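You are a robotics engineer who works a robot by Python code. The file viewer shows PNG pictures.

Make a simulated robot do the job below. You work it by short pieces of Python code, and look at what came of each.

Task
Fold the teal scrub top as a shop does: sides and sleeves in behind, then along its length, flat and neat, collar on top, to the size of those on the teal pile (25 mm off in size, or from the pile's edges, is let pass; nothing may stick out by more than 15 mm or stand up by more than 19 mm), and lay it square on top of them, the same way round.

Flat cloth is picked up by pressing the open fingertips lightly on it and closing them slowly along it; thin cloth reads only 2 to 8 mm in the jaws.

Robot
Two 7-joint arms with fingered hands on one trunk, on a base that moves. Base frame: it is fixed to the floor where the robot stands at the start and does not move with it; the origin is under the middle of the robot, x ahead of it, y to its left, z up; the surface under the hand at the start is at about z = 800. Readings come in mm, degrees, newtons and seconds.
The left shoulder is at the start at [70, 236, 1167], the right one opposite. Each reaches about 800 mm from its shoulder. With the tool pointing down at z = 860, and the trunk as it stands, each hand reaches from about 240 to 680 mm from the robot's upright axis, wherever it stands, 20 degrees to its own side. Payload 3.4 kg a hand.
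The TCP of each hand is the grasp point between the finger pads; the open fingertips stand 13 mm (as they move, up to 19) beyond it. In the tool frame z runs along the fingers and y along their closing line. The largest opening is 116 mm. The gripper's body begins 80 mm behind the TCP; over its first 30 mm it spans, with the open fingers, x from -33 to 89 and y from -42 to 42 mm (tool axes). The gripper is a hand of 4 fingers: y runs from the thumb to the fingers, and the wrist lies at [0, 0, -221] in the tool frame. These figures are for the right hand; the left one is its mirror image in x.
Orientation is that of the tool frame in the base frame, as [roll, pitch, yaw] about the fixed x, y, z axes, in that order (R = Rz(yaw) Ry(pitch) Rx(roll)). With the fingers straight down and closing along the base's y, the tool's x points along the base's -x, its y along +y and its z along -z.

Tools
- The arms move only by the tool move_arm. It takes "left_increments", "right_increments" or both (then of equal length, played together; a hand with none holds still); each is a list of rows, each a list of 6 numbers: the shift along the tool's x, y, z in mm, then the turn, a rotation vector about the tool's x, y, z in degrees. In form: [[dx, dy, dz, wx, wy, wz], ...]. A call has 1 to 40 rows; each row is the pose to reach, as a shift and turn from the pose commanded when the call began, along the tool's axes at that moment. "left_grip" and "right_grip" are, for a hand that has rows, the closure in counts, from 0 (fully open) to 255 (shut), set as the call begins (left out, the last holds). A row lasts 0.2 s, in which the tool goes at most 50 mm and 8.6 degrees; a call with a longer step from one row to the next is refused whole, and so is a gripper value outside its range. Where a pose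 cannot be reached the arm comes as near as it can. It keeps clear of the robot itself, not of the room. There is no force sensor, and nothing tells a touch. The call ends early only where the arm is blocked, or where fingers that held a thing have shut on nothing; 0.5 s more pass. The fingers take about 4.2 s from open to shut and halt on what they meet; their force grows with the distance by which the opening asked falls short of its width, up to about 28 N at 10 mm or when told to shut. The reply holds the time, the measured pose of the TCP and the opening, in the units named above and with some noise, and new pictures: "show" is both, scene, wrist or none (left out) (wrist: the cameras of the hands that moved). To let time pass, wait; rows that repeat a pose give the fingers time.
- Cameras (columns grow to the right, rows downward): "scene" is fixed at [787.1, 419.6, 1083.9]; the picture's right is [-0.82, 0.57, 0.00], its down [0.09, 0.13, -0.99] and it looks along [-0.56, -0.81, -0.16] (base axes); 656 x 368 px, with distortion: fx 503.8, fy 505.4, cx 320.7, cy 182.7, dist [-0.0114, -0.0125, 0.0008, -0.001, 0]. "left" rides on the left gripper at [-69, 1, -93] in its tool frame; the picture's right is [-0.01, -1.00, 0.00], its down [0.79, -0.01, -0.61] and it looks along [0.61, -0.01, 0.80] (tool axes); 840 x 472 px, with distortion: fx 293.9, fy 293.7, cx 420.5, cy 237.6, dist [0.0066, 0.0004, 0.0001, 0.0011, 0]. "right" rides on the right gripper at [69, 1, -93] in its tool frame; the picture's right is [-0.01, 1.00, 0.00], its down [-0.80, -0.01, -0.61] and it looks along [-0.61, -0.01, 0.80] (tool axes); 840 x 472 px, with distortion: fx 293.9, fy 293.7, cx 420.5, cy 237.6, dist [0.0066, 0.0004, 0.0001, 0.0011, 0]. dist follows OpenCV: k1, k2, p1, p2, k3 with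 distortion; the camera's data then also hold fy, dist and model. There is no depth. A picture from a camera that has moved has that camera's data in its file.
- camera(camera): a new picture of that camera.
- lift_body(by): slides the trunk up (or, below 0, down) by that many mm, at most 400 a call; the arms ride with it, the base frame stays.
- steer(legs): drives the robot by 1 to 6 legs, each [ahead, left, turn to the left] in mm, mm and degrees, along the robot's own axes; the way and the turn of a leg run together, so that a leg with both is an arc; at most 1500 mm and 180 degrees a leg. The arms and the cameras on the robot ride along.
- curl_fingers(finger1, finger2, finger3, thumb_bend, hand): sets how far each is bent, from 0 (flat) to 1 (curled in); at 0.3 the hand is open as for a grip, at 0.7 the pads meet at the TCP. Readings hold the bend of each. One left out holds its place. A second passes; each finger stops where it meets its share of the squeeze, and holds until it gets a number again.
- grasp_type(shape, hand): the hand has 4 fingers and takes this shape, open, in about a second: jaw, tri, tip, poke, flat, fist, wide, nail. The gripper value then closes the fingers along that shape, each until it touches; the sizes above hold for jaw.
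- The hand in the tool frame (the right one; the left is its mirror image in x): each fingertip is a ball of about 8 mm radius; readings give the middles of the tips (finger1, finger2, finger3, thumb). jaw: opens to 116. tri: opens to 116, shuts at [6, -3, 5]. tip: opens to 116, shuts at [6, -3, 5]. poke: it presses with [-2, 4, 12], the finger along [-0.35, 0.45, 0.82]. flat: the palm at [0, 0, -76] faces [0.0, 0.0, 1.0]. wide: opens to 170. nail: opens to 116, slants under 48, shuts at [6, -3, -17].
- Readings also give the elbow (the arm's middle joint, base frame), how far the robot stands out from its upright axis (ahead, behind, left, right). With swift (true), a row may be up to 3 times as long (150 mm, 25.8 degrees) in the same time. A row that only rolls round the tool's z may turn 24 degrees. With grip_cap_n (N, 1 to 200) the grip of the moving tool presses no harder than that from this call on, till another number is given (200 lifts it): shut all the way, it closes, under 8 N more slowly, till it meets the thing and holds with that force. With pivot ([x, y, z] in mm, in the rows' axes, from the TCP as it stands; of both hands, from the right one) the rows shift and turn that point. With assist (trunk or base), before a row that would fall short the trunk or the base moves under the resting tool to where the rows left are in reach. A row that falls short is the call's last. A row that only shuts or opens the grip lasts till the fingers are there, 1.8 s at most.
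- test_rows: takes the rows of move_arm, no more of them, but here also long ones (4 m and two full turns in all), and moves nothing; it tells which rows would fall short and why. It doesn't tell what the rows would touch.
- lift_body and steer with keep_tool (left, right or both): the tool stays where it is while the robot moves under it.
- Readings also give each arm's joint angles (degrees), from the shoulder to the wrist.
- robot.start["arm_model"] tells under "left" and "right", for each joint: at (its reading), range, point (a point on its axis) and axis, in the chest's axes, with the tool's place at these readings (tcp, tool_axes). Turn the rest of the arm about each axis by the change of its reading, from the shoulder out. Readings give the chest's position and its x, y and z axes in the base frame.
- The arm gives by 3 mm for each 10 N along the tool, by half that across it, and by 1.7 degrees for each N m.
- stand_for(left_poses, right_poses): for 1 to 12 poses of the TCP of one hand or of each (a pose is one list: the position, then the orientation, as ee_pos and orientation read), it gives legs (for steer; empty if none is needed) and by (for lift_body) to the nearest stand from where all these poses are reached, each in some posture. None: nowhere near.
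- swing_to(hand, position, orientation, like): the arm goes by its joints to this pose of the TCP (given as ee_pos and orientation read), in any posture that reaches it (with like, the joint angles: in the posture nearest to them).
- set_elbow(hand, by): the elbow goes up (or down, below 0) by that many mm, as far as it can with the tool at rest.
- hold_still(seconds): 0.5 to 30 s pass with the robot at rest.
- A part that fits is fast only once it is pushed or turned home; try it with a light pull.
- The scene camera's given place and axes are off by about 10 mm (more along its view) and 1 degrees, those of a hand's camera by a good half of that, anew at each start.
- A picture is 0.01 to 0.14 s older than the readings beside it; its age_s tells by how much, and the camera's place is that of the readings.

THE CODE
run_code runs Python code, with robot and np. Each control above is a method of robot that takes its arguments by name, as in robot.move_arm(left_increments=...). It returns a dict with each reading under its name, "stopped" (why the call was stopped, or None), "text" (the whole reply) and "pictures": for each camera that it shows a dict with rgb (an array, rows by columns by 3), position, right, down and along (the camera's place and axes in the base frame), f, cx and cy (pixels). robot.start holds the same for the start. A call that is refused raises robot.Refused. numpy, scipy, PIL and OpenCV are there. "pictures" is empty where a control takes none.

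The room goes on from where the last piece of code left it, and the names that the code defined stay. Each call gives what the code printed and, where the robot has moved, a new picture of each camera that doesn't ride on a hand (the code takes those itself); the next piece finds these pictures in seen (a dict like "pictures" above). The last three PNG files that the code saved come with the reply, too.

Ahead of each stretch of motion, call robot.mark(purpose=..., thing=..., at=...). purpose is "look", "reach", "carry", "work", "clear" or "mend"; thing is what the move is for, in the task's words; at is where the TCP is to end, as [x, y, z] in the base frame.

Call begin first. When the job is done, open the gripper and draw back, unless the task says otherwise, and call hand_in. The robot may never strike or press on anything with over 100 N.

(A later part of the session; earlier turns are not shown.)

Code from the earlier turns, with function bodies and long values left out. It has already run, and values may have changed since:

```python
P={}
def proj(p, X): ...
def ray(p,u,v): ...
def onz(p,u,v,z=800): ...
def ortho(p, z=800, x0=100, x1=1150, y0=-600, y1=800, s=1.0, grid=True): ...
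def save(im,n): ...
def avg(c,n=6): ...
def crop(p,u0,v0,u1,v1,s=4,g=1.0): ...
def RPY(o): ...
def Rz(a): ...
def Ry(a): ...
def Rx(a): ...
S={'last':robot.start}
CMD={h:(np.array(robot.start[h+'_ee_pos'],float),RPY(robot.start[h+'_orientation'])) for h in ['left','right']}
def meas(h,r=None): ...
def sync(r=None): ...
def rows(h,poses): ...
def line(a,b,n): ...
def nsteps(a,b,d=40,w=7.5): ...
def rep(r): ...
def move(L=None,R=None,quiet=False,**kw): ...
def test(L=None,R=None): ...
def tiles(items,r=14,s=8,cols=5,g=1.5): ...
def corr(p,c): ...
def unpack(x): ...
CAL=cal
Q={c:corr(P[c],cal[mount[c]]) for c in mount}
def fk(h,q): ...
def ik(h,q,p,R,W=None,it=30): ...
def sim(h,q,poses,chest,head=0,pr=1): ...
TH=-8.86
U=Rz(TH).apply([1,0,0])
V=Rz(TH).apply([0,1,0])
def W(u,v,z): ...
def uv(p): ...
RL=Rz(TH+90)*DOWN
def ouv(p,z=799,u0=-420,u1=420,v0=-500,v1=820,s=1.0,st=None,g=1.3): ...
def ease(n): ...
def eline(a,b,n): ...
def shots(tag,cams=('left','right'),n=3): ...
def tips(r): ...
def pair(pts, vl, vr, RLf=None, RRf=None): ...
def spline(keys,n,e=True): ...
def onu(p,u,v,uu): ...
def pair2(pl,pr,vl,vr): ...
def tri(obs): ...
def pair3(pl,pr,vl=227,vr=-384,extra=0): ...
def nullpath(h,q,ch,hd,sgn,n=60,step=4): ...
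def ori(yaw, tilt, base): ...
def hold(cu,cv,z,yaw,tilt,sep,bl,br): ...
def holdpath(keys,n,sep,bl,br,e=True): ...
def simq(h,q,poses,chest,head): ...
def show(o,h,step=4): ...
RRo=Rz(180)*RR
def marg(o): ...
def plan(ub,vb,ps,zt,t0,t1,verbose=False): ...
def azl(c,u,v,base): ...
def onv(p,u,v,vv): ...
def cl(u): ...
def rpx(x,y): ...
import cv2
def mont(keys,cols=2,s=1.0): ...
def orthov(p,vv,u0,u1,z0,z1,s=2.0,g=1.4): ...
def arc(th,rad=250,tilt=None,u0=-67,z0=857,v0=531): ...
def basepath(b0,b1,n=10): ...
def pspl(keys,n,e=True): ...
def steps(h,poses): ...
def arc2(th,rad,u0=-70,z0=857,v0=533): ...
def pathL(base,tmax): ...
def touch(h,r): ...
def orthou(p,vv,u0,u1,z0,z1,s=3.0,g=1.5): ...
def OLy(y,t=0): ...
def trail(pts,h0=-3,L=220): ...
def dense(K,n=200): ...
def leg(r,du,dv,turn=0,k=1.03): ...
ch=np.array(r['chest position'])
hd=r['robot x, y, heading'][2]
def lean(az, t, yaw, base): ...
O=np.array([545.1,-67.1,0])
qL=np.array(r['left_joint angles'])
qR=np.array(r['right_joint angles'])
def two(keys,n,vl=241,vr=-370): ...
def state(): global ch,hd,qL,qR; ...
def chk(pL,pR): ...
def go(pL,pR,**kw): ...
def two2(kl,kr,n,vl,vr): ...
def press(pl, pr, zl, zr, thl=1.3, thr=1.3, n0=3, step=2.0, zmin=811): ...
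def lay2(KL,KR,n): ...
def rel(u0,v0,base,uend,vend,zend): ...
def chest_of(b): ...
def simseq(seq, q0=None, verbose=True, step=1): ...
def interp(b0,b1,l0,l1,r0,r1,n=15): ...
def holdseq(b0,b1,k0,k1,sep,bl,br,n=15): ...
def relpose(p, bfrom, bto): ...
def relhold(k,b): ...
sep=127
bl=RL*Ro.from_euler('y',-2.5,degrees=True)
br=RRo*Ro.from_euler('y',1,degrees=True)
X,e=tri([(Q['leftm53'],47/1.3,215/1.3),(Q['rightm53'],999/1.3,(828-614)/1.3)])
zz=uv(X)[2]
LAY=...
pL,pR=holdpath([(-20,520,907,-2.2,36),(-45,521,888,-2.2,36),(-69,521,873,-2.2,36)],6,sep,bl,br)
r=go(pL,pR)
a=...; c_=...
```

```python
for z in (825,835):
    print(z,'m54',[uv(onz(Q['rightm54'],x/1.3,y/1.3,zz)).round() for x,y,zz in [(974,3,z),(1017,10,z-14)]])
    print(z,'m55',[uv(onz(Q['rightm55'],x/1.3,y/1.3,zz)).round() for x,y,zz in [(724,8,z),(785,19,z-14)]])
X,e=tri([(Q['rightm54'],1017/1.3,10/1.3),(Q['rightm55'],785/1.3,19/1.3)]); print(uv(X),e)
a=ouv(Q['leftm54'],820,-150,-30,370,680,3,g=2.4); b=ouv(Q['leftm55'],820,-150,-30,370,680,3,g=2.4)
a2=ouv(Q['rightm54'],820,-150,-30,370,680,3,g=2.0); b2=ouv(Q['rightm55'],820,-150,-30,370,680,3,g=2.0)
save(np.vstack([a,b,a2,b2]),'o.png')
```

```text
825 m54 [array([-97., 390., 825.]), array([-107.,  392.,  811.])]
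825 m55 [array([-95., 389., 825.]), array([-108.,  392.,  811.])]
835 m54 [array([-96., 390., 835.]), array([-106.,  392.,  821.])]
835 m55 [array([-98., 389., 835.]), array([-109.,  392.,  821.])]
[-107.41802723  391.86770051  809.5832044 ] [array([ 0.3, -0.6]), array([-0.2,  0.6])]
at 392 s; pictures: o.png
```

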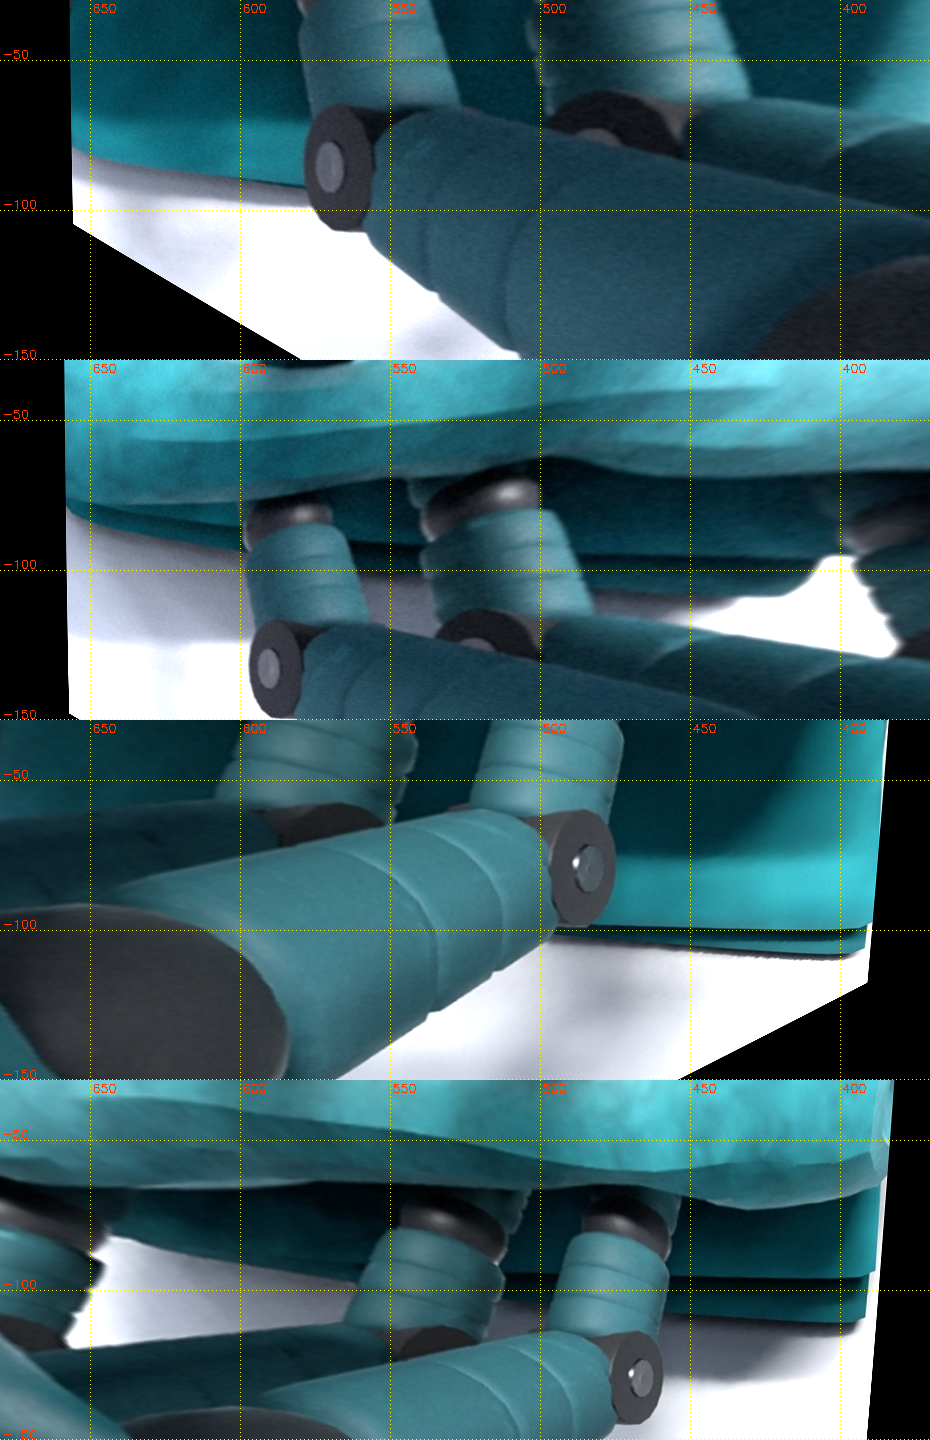

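```python
robot.mark(purpose='clear',thing='teal scrub top: let go on the pile',at=W(-20,520,1060).tolist())
ks=[(-70,521,875,-2.2,35),(-72,521,879,-2.2,34),(-76,521,883,-2.2,32),(-84,521,886,-2.2,30),(-96,521,888,-2.2,28),(-110,521,892,-2.2,26),(-120,521,904,-2.2,24)]
H=[hold(*k,sep,bl,br) for k in ks]
pL=[h[0] for h in H]; pR=[h[1] for h in H]
pL+=pspl([pL[-1],(W(-105,592,970),ori(-2.2,16,RL)),(W(0,605,1060),ori(-2.2,10,RL))],9)
pR+=pspl([pR[-1],(W(-108,445,970),ori(-2.2,16,RRo)),(W(0,415,1060),ori(-2.2,10,RRo))],9)
r=go(pL,pR,left_grip=120,right_grip=120)
if r:
    shots('m56',['left','right'])
    a=ouv(Q['leftm56'],845,-140,320,310,720,1.6,g=1.6)
    c_=ouv(Q['rightm56'],845,-140,320,310,720,1.6,g=1.6)
    save(np.hstack([a,c_]),'o.png')
```

```text
left [28.1, 3.1] err 1 marg [ 56.  53. 118.  20.   0.   8. 151.] elb v 648 686
  right [28.9, 3.0] err 0 marg [95.  8. 33. 50. 99. 21. 88.] elb v 112 202
  every row is in reach

t 395.7 L [-8.0000e-01  6.0690e+02  1.0602e+03] 61.9 R [  -1.1  416.  1060.8] 61.9 elbows [-317.  691. 1182.] [ -42.  111. 1266.]
at 396 s; pictures: scene, hands.png, o.png
```

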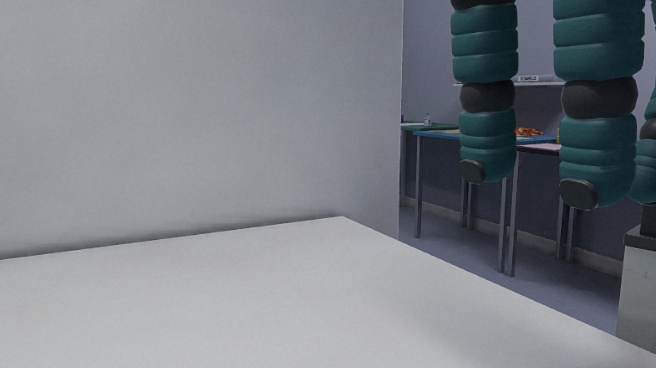

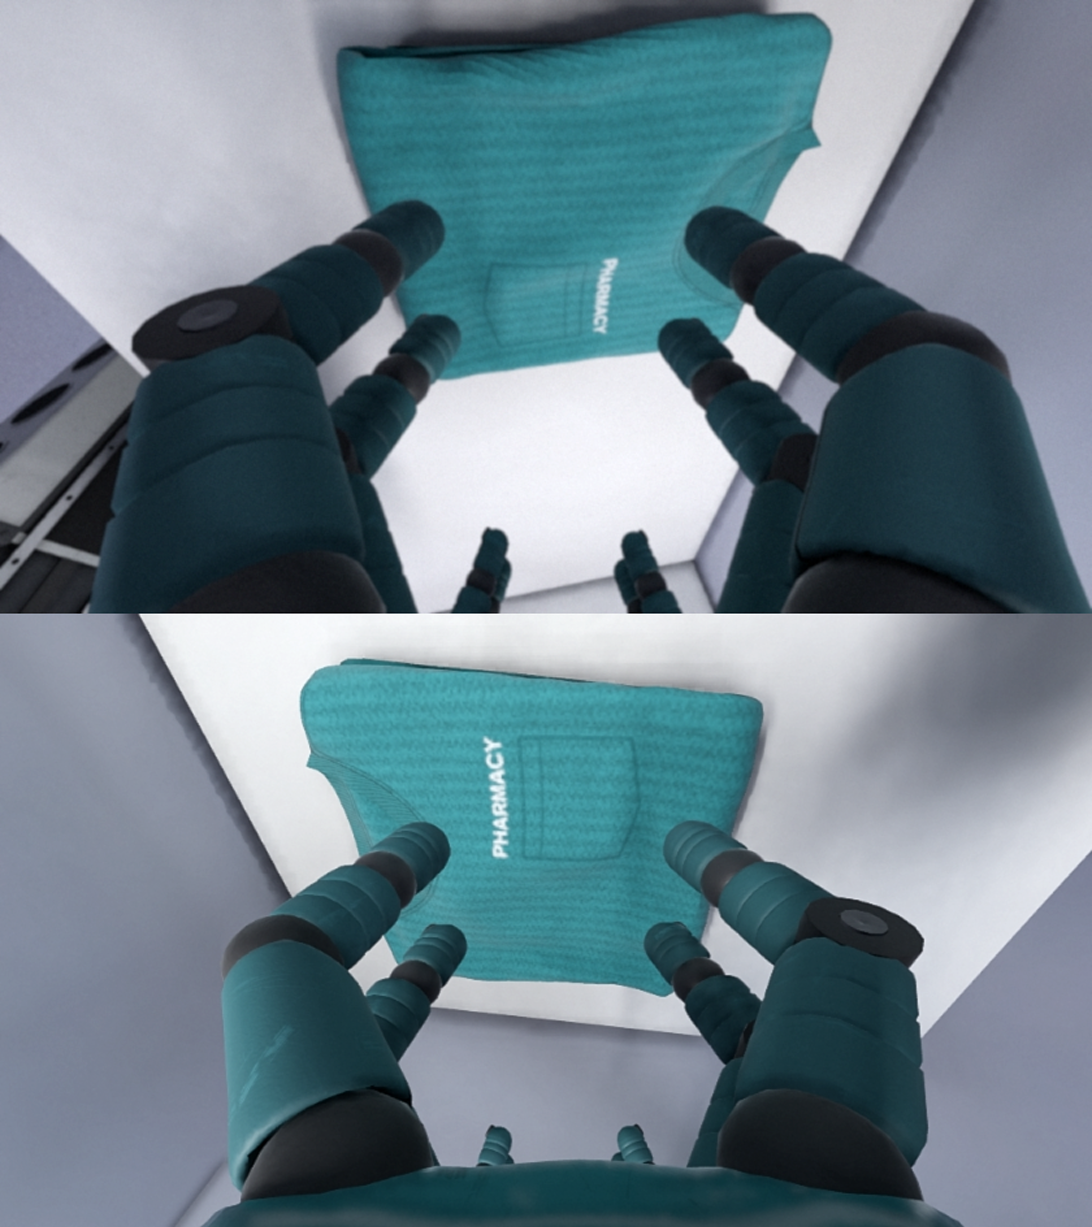

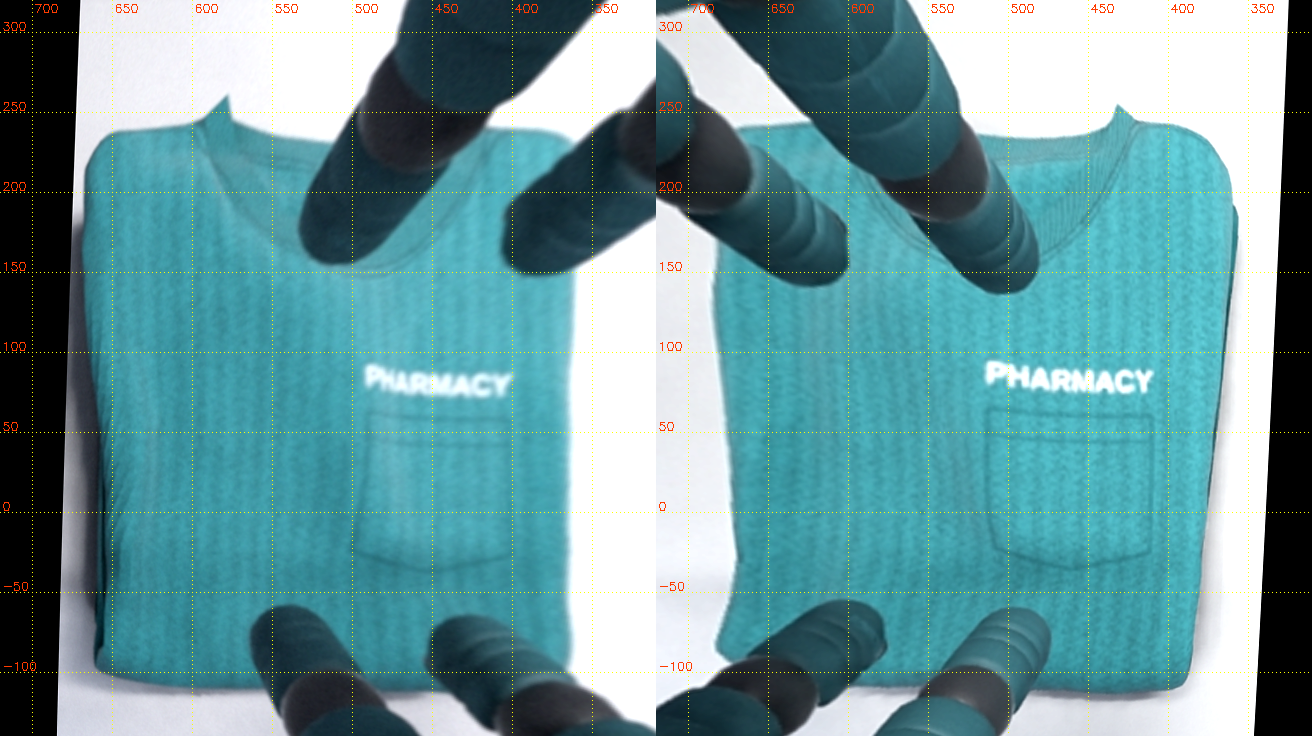

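```python
def orth(p,z,u0,u1,v0,v1,s):
    us=np.arange(u1,u0,-1/s); vs=np.arange(v1,v0,-1/s); Vv,Uu=np.meshgrid(vs,us)
    Wp=O+Uu[...,None]*U+Vv[...,None]*V+np.array([0,0,z]); a,b=proj(p,Wp)
    g=np.asarray(p['rgb'],np.float32).mean(2)
    return cv2.remap(g,a.astype(np.float32),b.astype(np.float32),cv2.INTER_CUBIC)
def sweep(pa,pb,zs,box=(-130,290,340,690),s=1.0,win=10,hp=4,lp=0.9):
    C=[]
    for z in zs:
        A,B=[orth(p,z,*box,s) for p in (pa,pb)]
        A,B=[np.log(np.maximum(x,3)) for x in (A,B)]
        A,B=[np.clip(cv2.GaussianBlur(x,(0,0),lp*s)-cv2.GaussianBlur(x,(0,0),hp*s),-.04,.04) for x in (A,B)]
        G=lambda x: cv2.GaussianBlur(x,(0,0),win*s)
        C.append(G(A*B)/np.sqrt(G(A*A)*G(B*B)+1e-12))
    C=np.array(C); return np.array(zs)[C.argmax(0)],C.max(0)
for k in ('left','right'):
    P[k+'m56']=avg(k,8); Q[k+'m56']=corr(P[k+'m56'],CAL[k]); print(uv(Q[k+'m56']['position']))
Z,Cn=sweep(Q['leftm56'],Q['rightm56'],np.arange(820,895,1.0))
def showZ(Z,Cn,box=(-130,290,340,690),lo=830,hi=885,th=0.3,step=30):
    im=cv2.applyColorMap(np.clip((Z-lo)/(hi-lo)*255,0,255).astype(np.uint8),cv2.COLORMAP_JET)[...,::-1].copy(); im[Cn<th]//=4
    im=cv2.resize(im,None,fx=2.5,fy=2.5,interpolation=cv2.INTER_NEAREST)
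    for i in range(10,Z.shape[0],step):
        for j in range(10,Z.shape[1],step):
            if Cn[i,j]>=th: cv2.putText(im,str(int(Z[i,j])),(int(j*2.5)-14,int(i*2.5)+4),0,0.45,(0,0,0),1)
    for i in range(10,Z.shape[0],step): cv2.putText(im,str(box[1]-i),(0,int(i*2.5)+16),0,0.4,(255,255,255),1)
    for j in range(10,Z.shape[1],step): cv2.putText(im,str(box[3]-j),(int(j*2.5)-12,10),0,0.4,(255,255,255),1)
    return im
save(showZ(Z,Cn),'o.png')
```

```text
[ -16.85025544  672.28417943 1143.28477433]
[ -17.8407183   347.15195032 1157.27979994]
at 396 s; pictures: o.png
```

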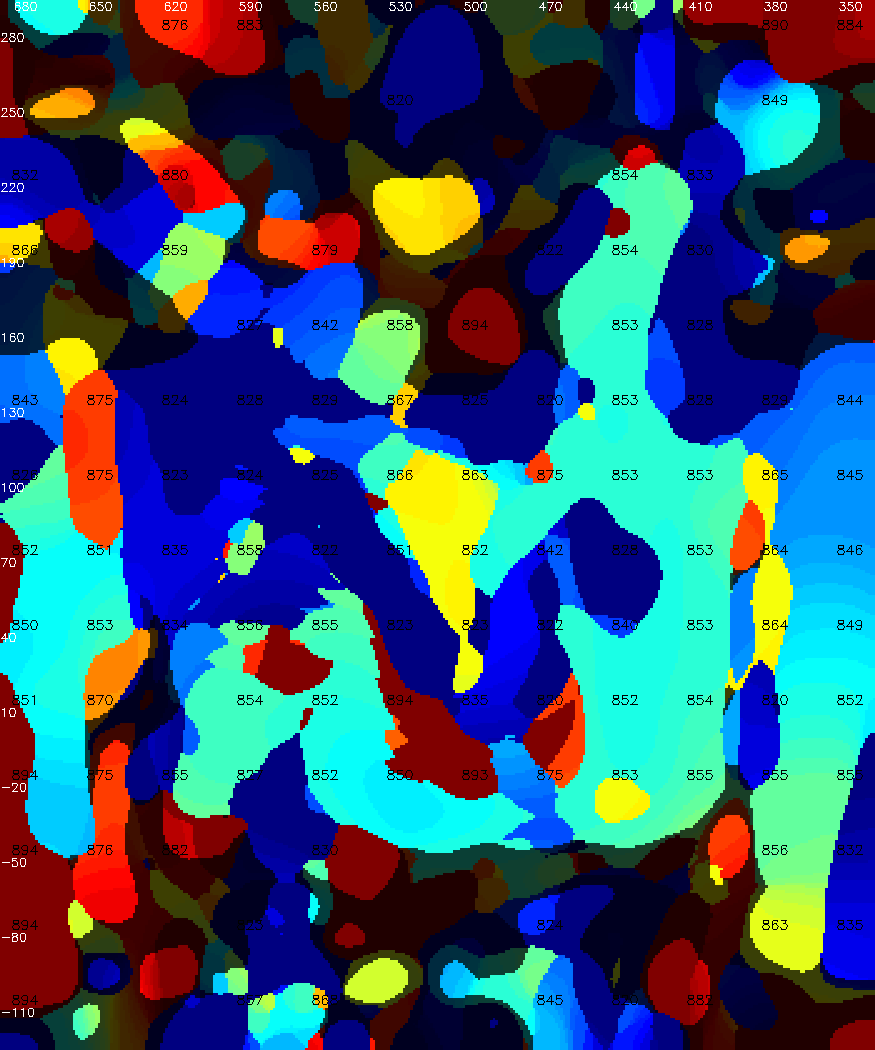

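```python
import copy
def shifted(p,du=0,dv=0,dz=0):
    q=dict(p); q['position']=np.array(p['position'])+du*U+dv*V+np.array([0,0,dz]); return q
for du in (-4,-3,-2,-1,0,1):
    Z,Cn=sweep(Q['leftm56'],shifted(Q['rightm56'],du),np.arange(845,862,1.0),box=(-40,120,400,640),win=12,hp=3,lp=0.8)
    print(du,Cn[:, :120].mean().round(3),Cn[:,120:].mean().round(3),Cn[:60].mean().round(3),Cn[100:].mean().round(3))
a=ouv(Q['leftm56'],853,-140,290,330,700,2.4,g=1.6); b=ouv(Q['rightm56'],853,-140,290,330,700,2.4,g=1.6)
save(np.hstack([a,b]),'o2.png')
```

```text
-4 0.359 0.41 0.42 0.353
-3 0.478 0.565 0.527 0.514
-2 0.534 0.63 0.556 0.609
-1 0.48 0.559 0.491 0.557
0 0.375 0.412 0.393 0.41
1 0.295 0.275 0.301 0.29
at 396 s; pictures: o2.png
```

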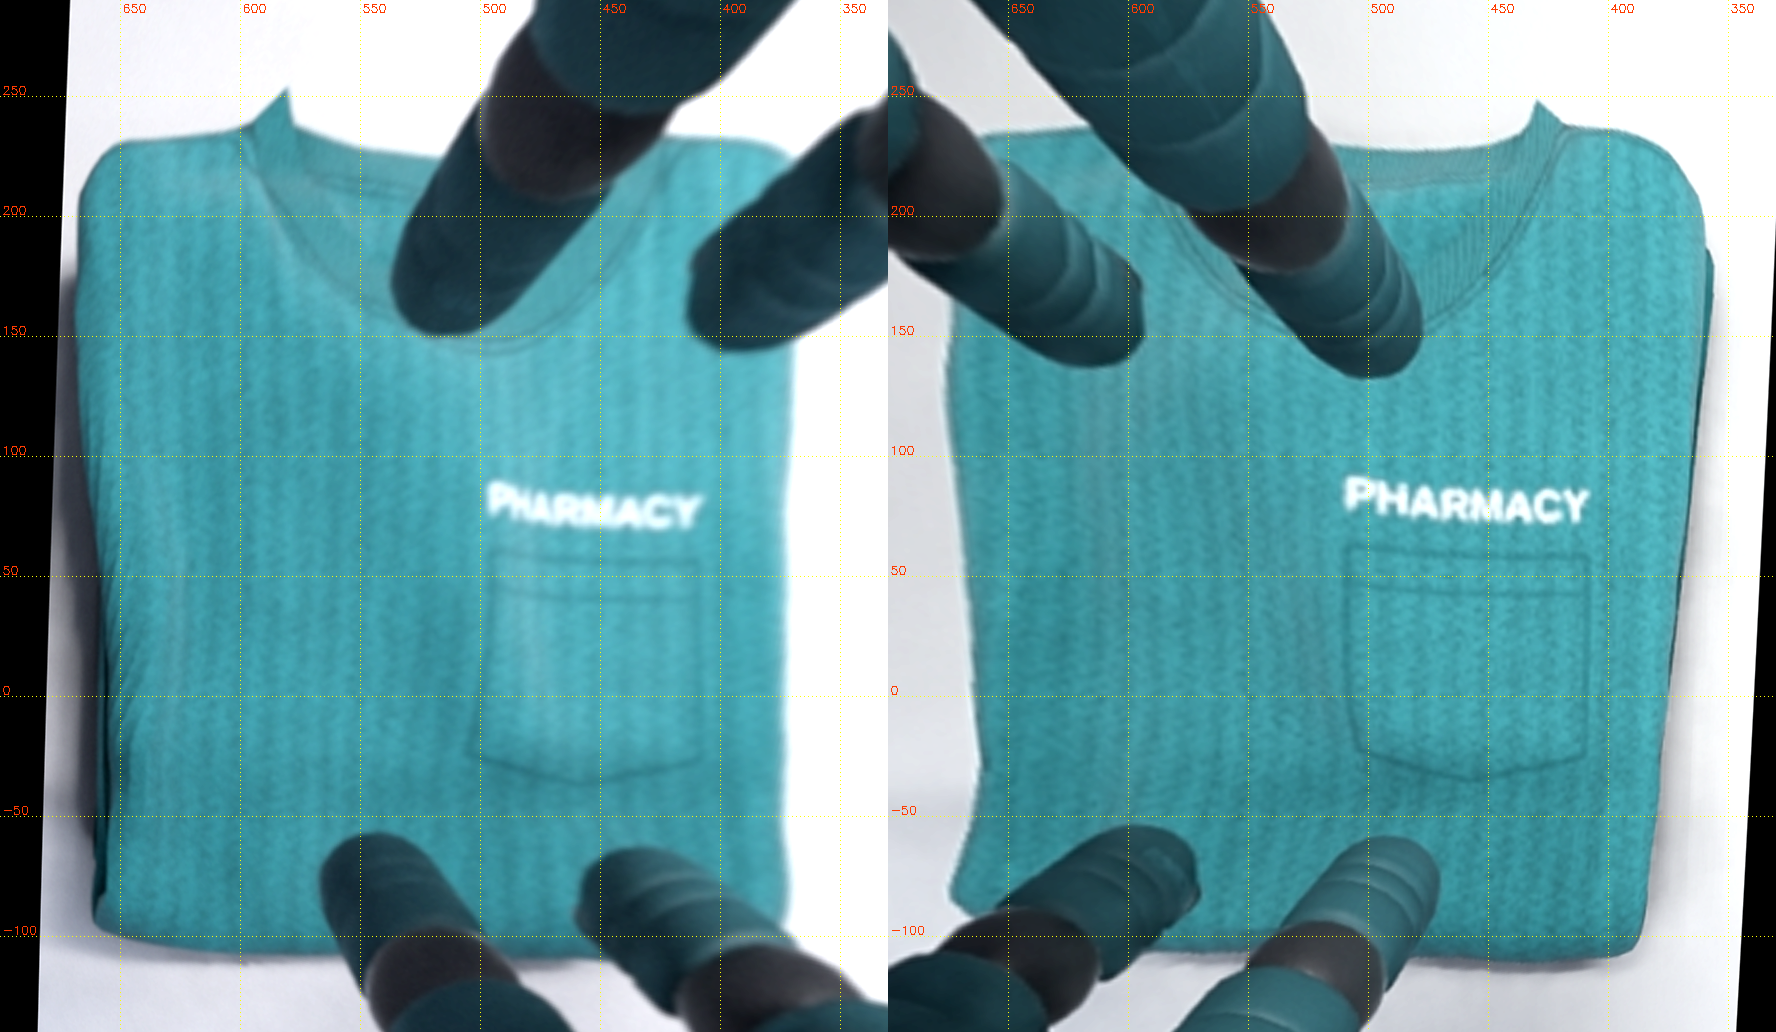

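```python
def sweep2(pa,pb,zs,box=(-130,290,340,690),s=1.0,win=6,hp=2.5,lp=0.7,lam=0.06):
    C=[]
    for z in zs:
        A,B=[np.log(np.maximum(orth(p,z,*box,s),3)) for p in (pa,pb)]
        # keep only the part of the weave that changes along u as well, so the stripes cannot alias
        f=lambda x:(lambda y:np.clip(y-cv2.GaussianBlur(y,(1,0),0.01,sigmaY=8*s),-.03,.03))(cv2.GaussianBlur(x,(0,0),lp*s)-cv2.GaussianBlur(x,(0,0),hp*s))
        A,B=f(A),f(B); G=lambda x: cv2.GaussianBlur(x,(0,0),win*s)
        C.append(G(A*B)/np.sqrt(G(A*A)*G(B*B)+1e-12))
    C=np.array(C); C0=C.copy()
    # semi-global smoothing
    cost=1-C; n=len(zs); D=np.minimum(np.abs(np.arange(n)[:,None]-np.arange(n)[None,:]),12)*lam*10
    tot=np.zeros_like(cost)
    for ax in (1,2):
        for rev in (False,True):
            c=np.moveaxis(cost,ax,0); c=c[::-1] if rev else c; L=np.zeros_like(c); L[0]=c[0]
            for i in range(1,len(c)):
                m=(L[i-1][None]+D[:,:,None]).min(1); L[i]=c[i]+m-m.min(0)
            L=L[::-1] if rev else L; tot+=np.moveaxis(L,0,ax)
    k=tot.argmin(0); return np.array(zs)[k],np.take_along_axis(C0,k[None],0)[0]
Z,Cn=sweep2(Q['leftm56'],shifted(Q['rightm56'],-2),np.arange(836,884,1.0))
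save(showZ(Z,Cn,lo=840,hi=880,th=0.25,step=20),'o.png')
```

```text
at 396 s; pictures: o.png
```

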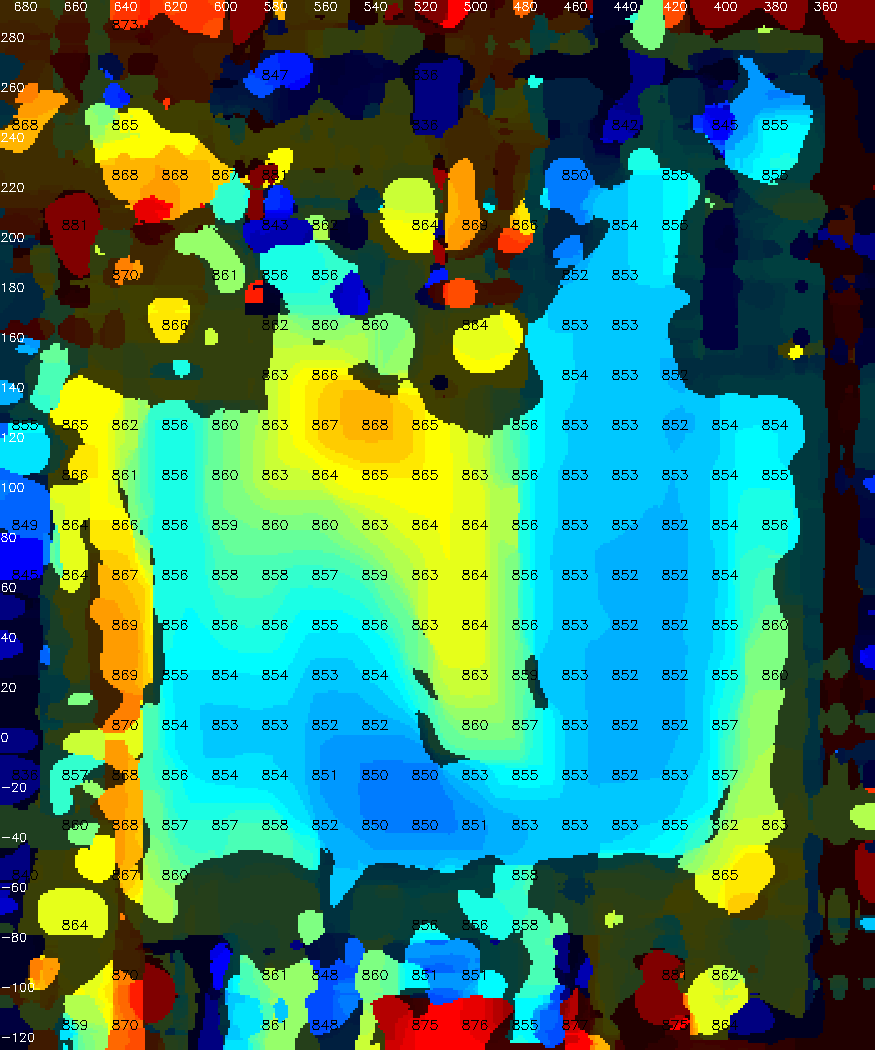

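```python
state(); r=S['last']; b0=tuple(uv(ch)[:2])+(hd-TH,ch[2]); print(b0,qL,qR)
def tryb(b,PL,PR):
    # arms ride along with the base, then go through the poses
    seq=[]; a=relpose(CMD['left'],b0,b); c_=relpose(CMD['right'],b0,b)
    for l,r_ in zip(PL,PR):
        seq+=interp(b,b,a,l,c_,r_,8); a,c_=l,r_
    return simseq(seq)
PL=[(W(160,705,900),ori(0,8,RL)),(W(160,705,862),ori(0,8,RL)),(W(160,670,862),ori(0,8,RL)),(W(150,625,865),ori(0,3,RL)),(W(-40,625,865),ori(0,0,RL))]
PR=[(W(150,320,900),ori(0,8,RRo)),(W(150,330,862),ori(0,8,RRo)),(W(150,345,862),ori(0,8,RRo)),(W(90,480,865),ori(0,6,RRo)),(W(-40,420,865),ori(0,0,RRo))]
for b in [(-428,300,0,1130),(-428,340,0,1130),(-428,340,5,1130),(-428,380,0,1130),(-428,340,0,1200)]:
    print(b); tryb(b,PL,PR)
```

```text
(np.float64(-431.4659331831125), np.float64(253.9758817337307), 16.759999999999998, np.float64(1336.6)) [  42.1   36.8  -36.8  100.6 -128.7  102.6   18.5] [ 74.4   8.8 -83.   88.8  64.5 -95.2 -83.4]
(-428, 300, 0, 1130)
  l err 0 marg [ 82.  57. 112.  23.  33.   5. 137.] elb v 677 772 q [  16.   61.  -14.  121. -113.  108.   35.] elb [-294.  772. 1003.]
  r err 279 marg [80.  0. 57.  0. 72. 21.  0.] elb v 53 198 q [  71.  -23.  -90.    2.   90.  -78. -172.] elb [-133.  198. 1052.]
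(-428, 340, 0, 1130)
  l err 0 marg [ 87.  54. 111.  21.  32.   2. 131.] elb v 702 791 q [  21.   53.  -19.  123. -117.  113.   41.] elb [-273.  791.  981.]
  r err 16 marg [88.  0. 64. 30. 90. 18. 44.] elb v 85 238 q [ 74.   2. -82.  89.  74. -97. -95.] elb [ -96.  121. 1059.]
(-428, 340, 5, 1130)
  l err 0 marg [ 96.  45. 107.  26.  30.   0. 134.] elb v 689 780 q [  30.   46.  -28.  118. -120.  115.   38.] elb [-276.  780.  971.]
  r err 0 marg [89. 11. 65. 46. 91. 17. 48.] elb v 82 219 q [ 73.   9. -80.  95.  73. -98. -92.] elb [ -77.  119. 1053.]
(-428, 380, 0, 1130)
  l err 0 marg [ 93.  50. 109.  20.  31.   0. 125.] elb v 724 812 q [  27.   48.  -26.  124. -119.  115.   47.] elb [-251.  812.  971.]
  r err 0 marg [89. 12. 65. 47. 90. 17. 43.] elb v 100 226 q [ 73.  11. -81.  97.  74. -98. -96.] elb [ -98.  122. 1054.]
(-428, 340, 0, 1200)
  l err 0 marg [ 81.  52. 109.  25.  30.  13. 134.] elb v 695 792 q [  15.   54.  -25.  119. -123.  101.   38.] elb [-291.  792. 1044.]
  r err 63 marg [94.  0. 59. 20. 95. 22. 42.] elb v 86 238 q [ 69.   2. -88.  85.  69. -89. -97.] elb [-104.  122. 1103.]
at 396 s; pictures: none, as the robot has not moved
```

```python
robot.mark(purpose='work',thing='teal scrub top: pat its left edge flat',at=W(15,627,860).tolist())
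Rp=ori(0,0,RL)
pL=eline(CMD['left'],(W(15,627,866),Rp),9)
if chk(pL,None):
    r=move(pL,None,quiet=True); print(touch('left',r))
    r=press((15,627,Rp),None,862,0,thl=1.8,n0=1,step=2.5,zmin=850)
    print(uv(np.array(r['left_ee_pos'])),uv(np.array(r['left_elbow'])))
    shots('m57',['left','right'])
```

```text
left [27.1, 1.4] err 0 marg [105.  46. 100.  46.  27.  14. 154.] elb v 637 690
  every row is in reach

(0.7, [5.3, 4.7, 3.9, 3.5], 61.8)
862 0.7 0 9
859.5 1.7 0 9
857.0 3.2 0 9
[ 14.91418045 628.90137321 860.2       ] [-283.59839705  637.02116856 1155.        ]
at 402 s; pictures: scene, hands.png
```

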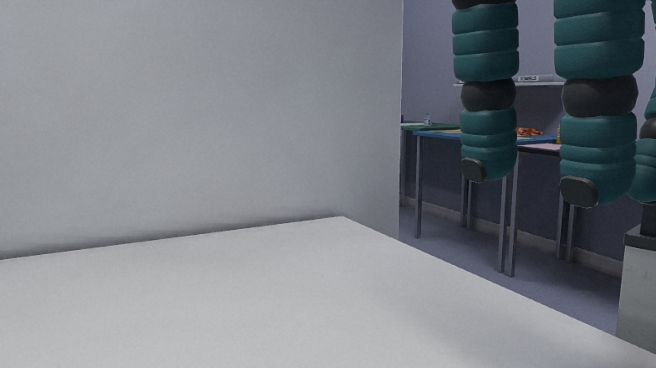

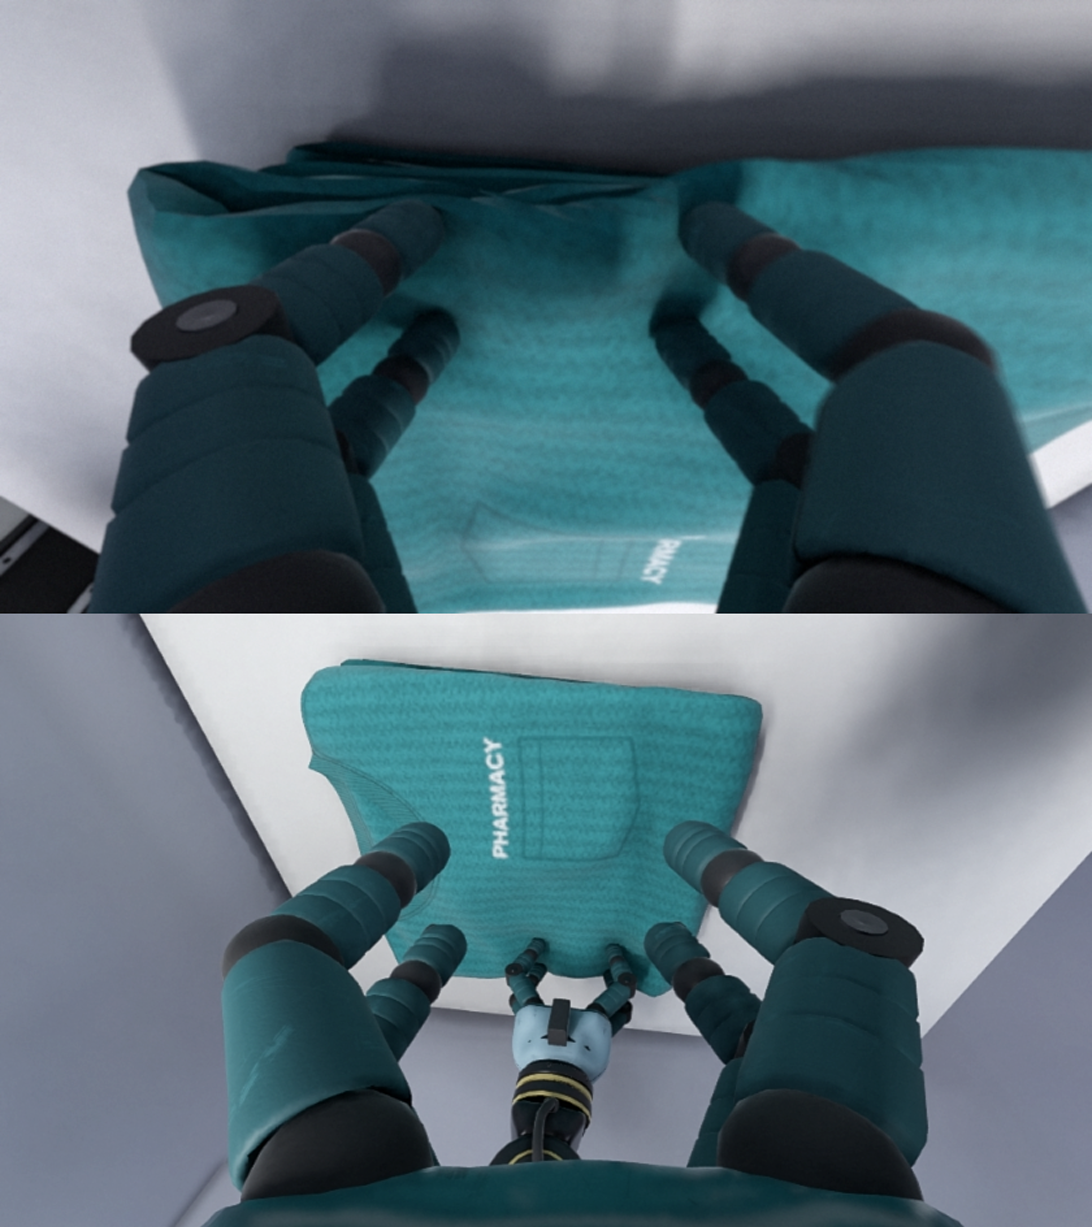

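```python
pL=pspl([CMD['left'],(W(15,630,900),Rp),(W(60,660,990),ori(0,8,RL))],7)
if chk(pL,None):
    r=move(pL,None,quiet=True); print(uv(np.array(r['left_ee_pos'])),uv(np.array(r['left_elbow'])))
    shots('m58',['left','right'],n=6)
    save(np.vstack([crop(P['right'+t],280,240,540,310,5,1.5) for t in ('m56','m57','m58')]),'o.png')
```

```text
left [25.8, 2.0] err 0 marg [108.  47.  99.  58.  29.  26. 163.] elb v 640 668
  every row is in reach

[ 59.55977033 662.57957542 989.9       ] [-279.32640703  668.04938316 1191.        ]
at 408 s; pictures: scene, hands.png, o.png
```

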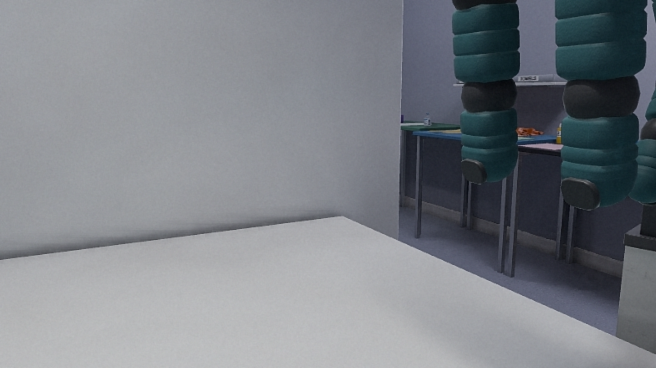

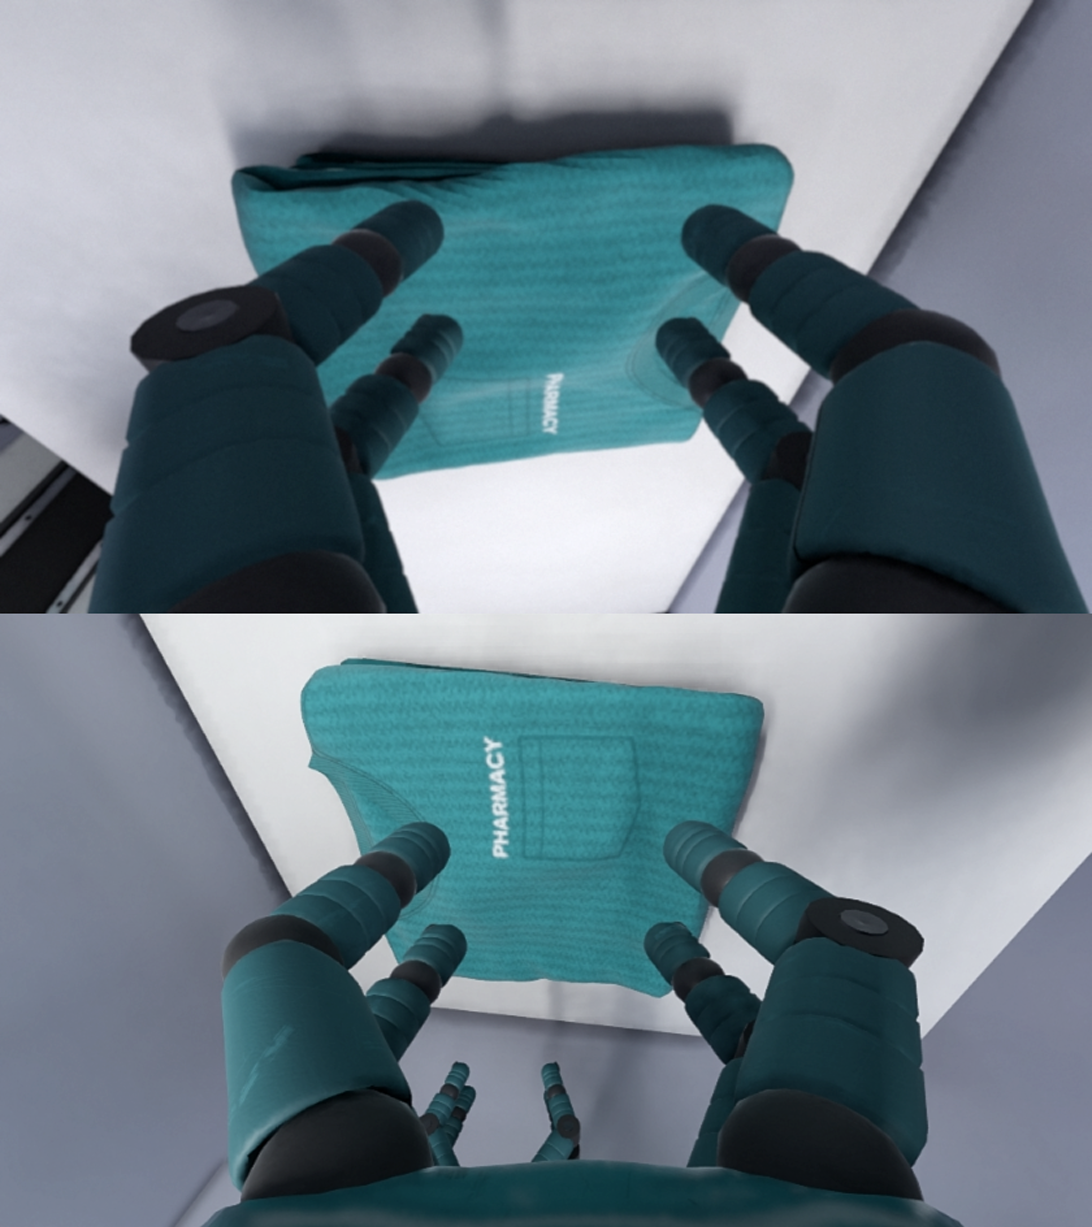

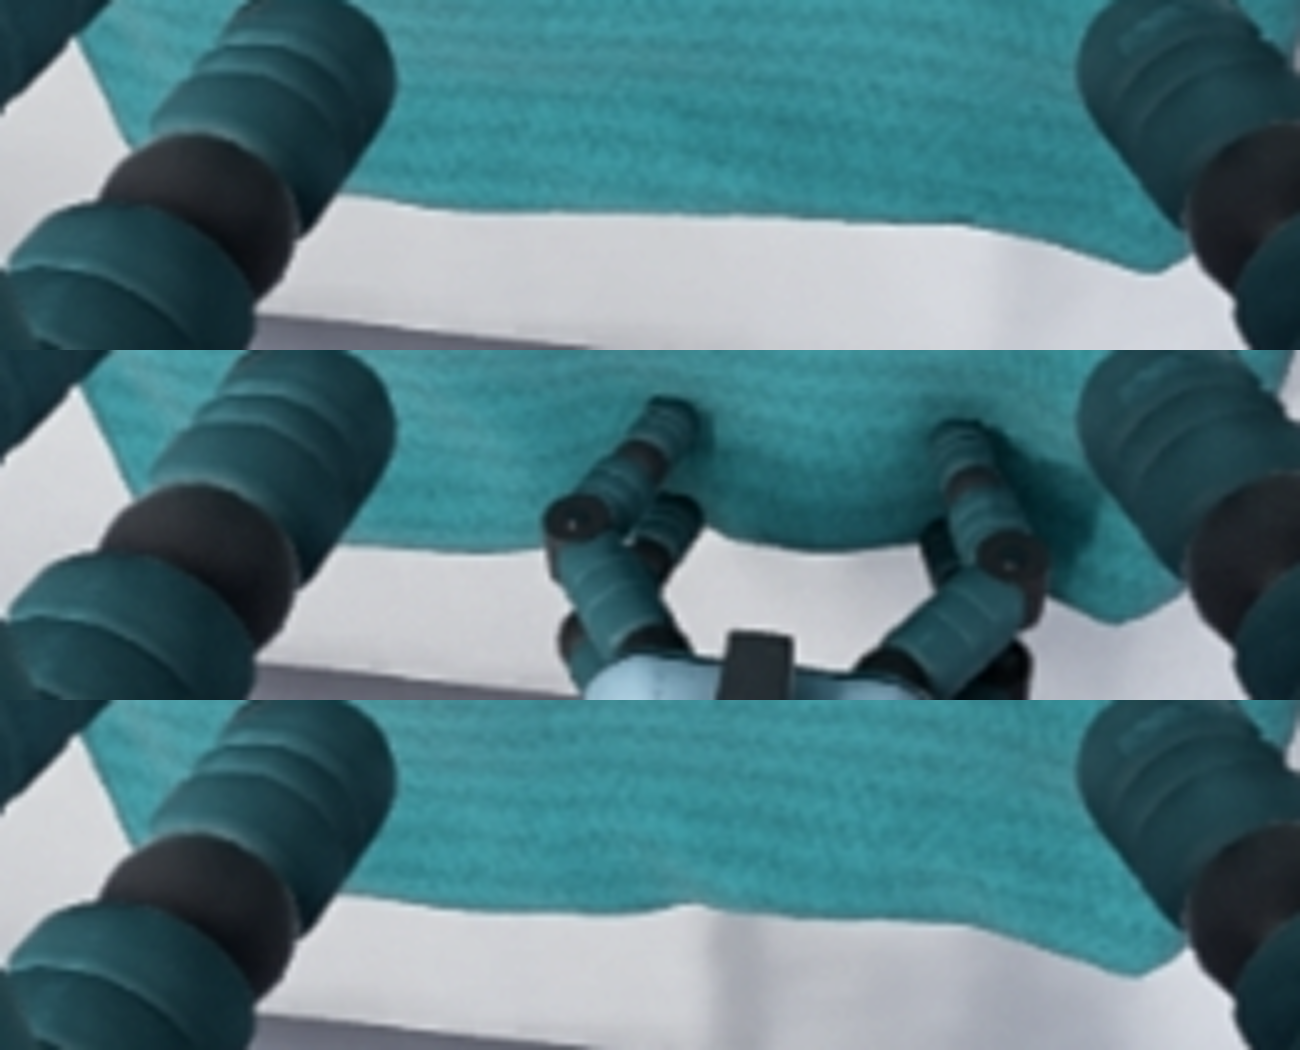

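```python
save(np.vstack([crop(P['leftm58'],160,90,640,200,3,2.4),crop(P['leftm57'],80,90,560,240,3,2.6),crop(P['leftm56'],220,0,700,110,3,2.4)]),'o.png')
Z,Cn=sweep2(Q['leftm58'],shifted(Q['rightm58'],-2),np.arange(836,884,1.0))
save(showZ(Z,Cn,lo=840,hi=880,th=0.25,step=20),'o2.png')
```

```text
at 408 s; pictures: o.png, o2.png
```

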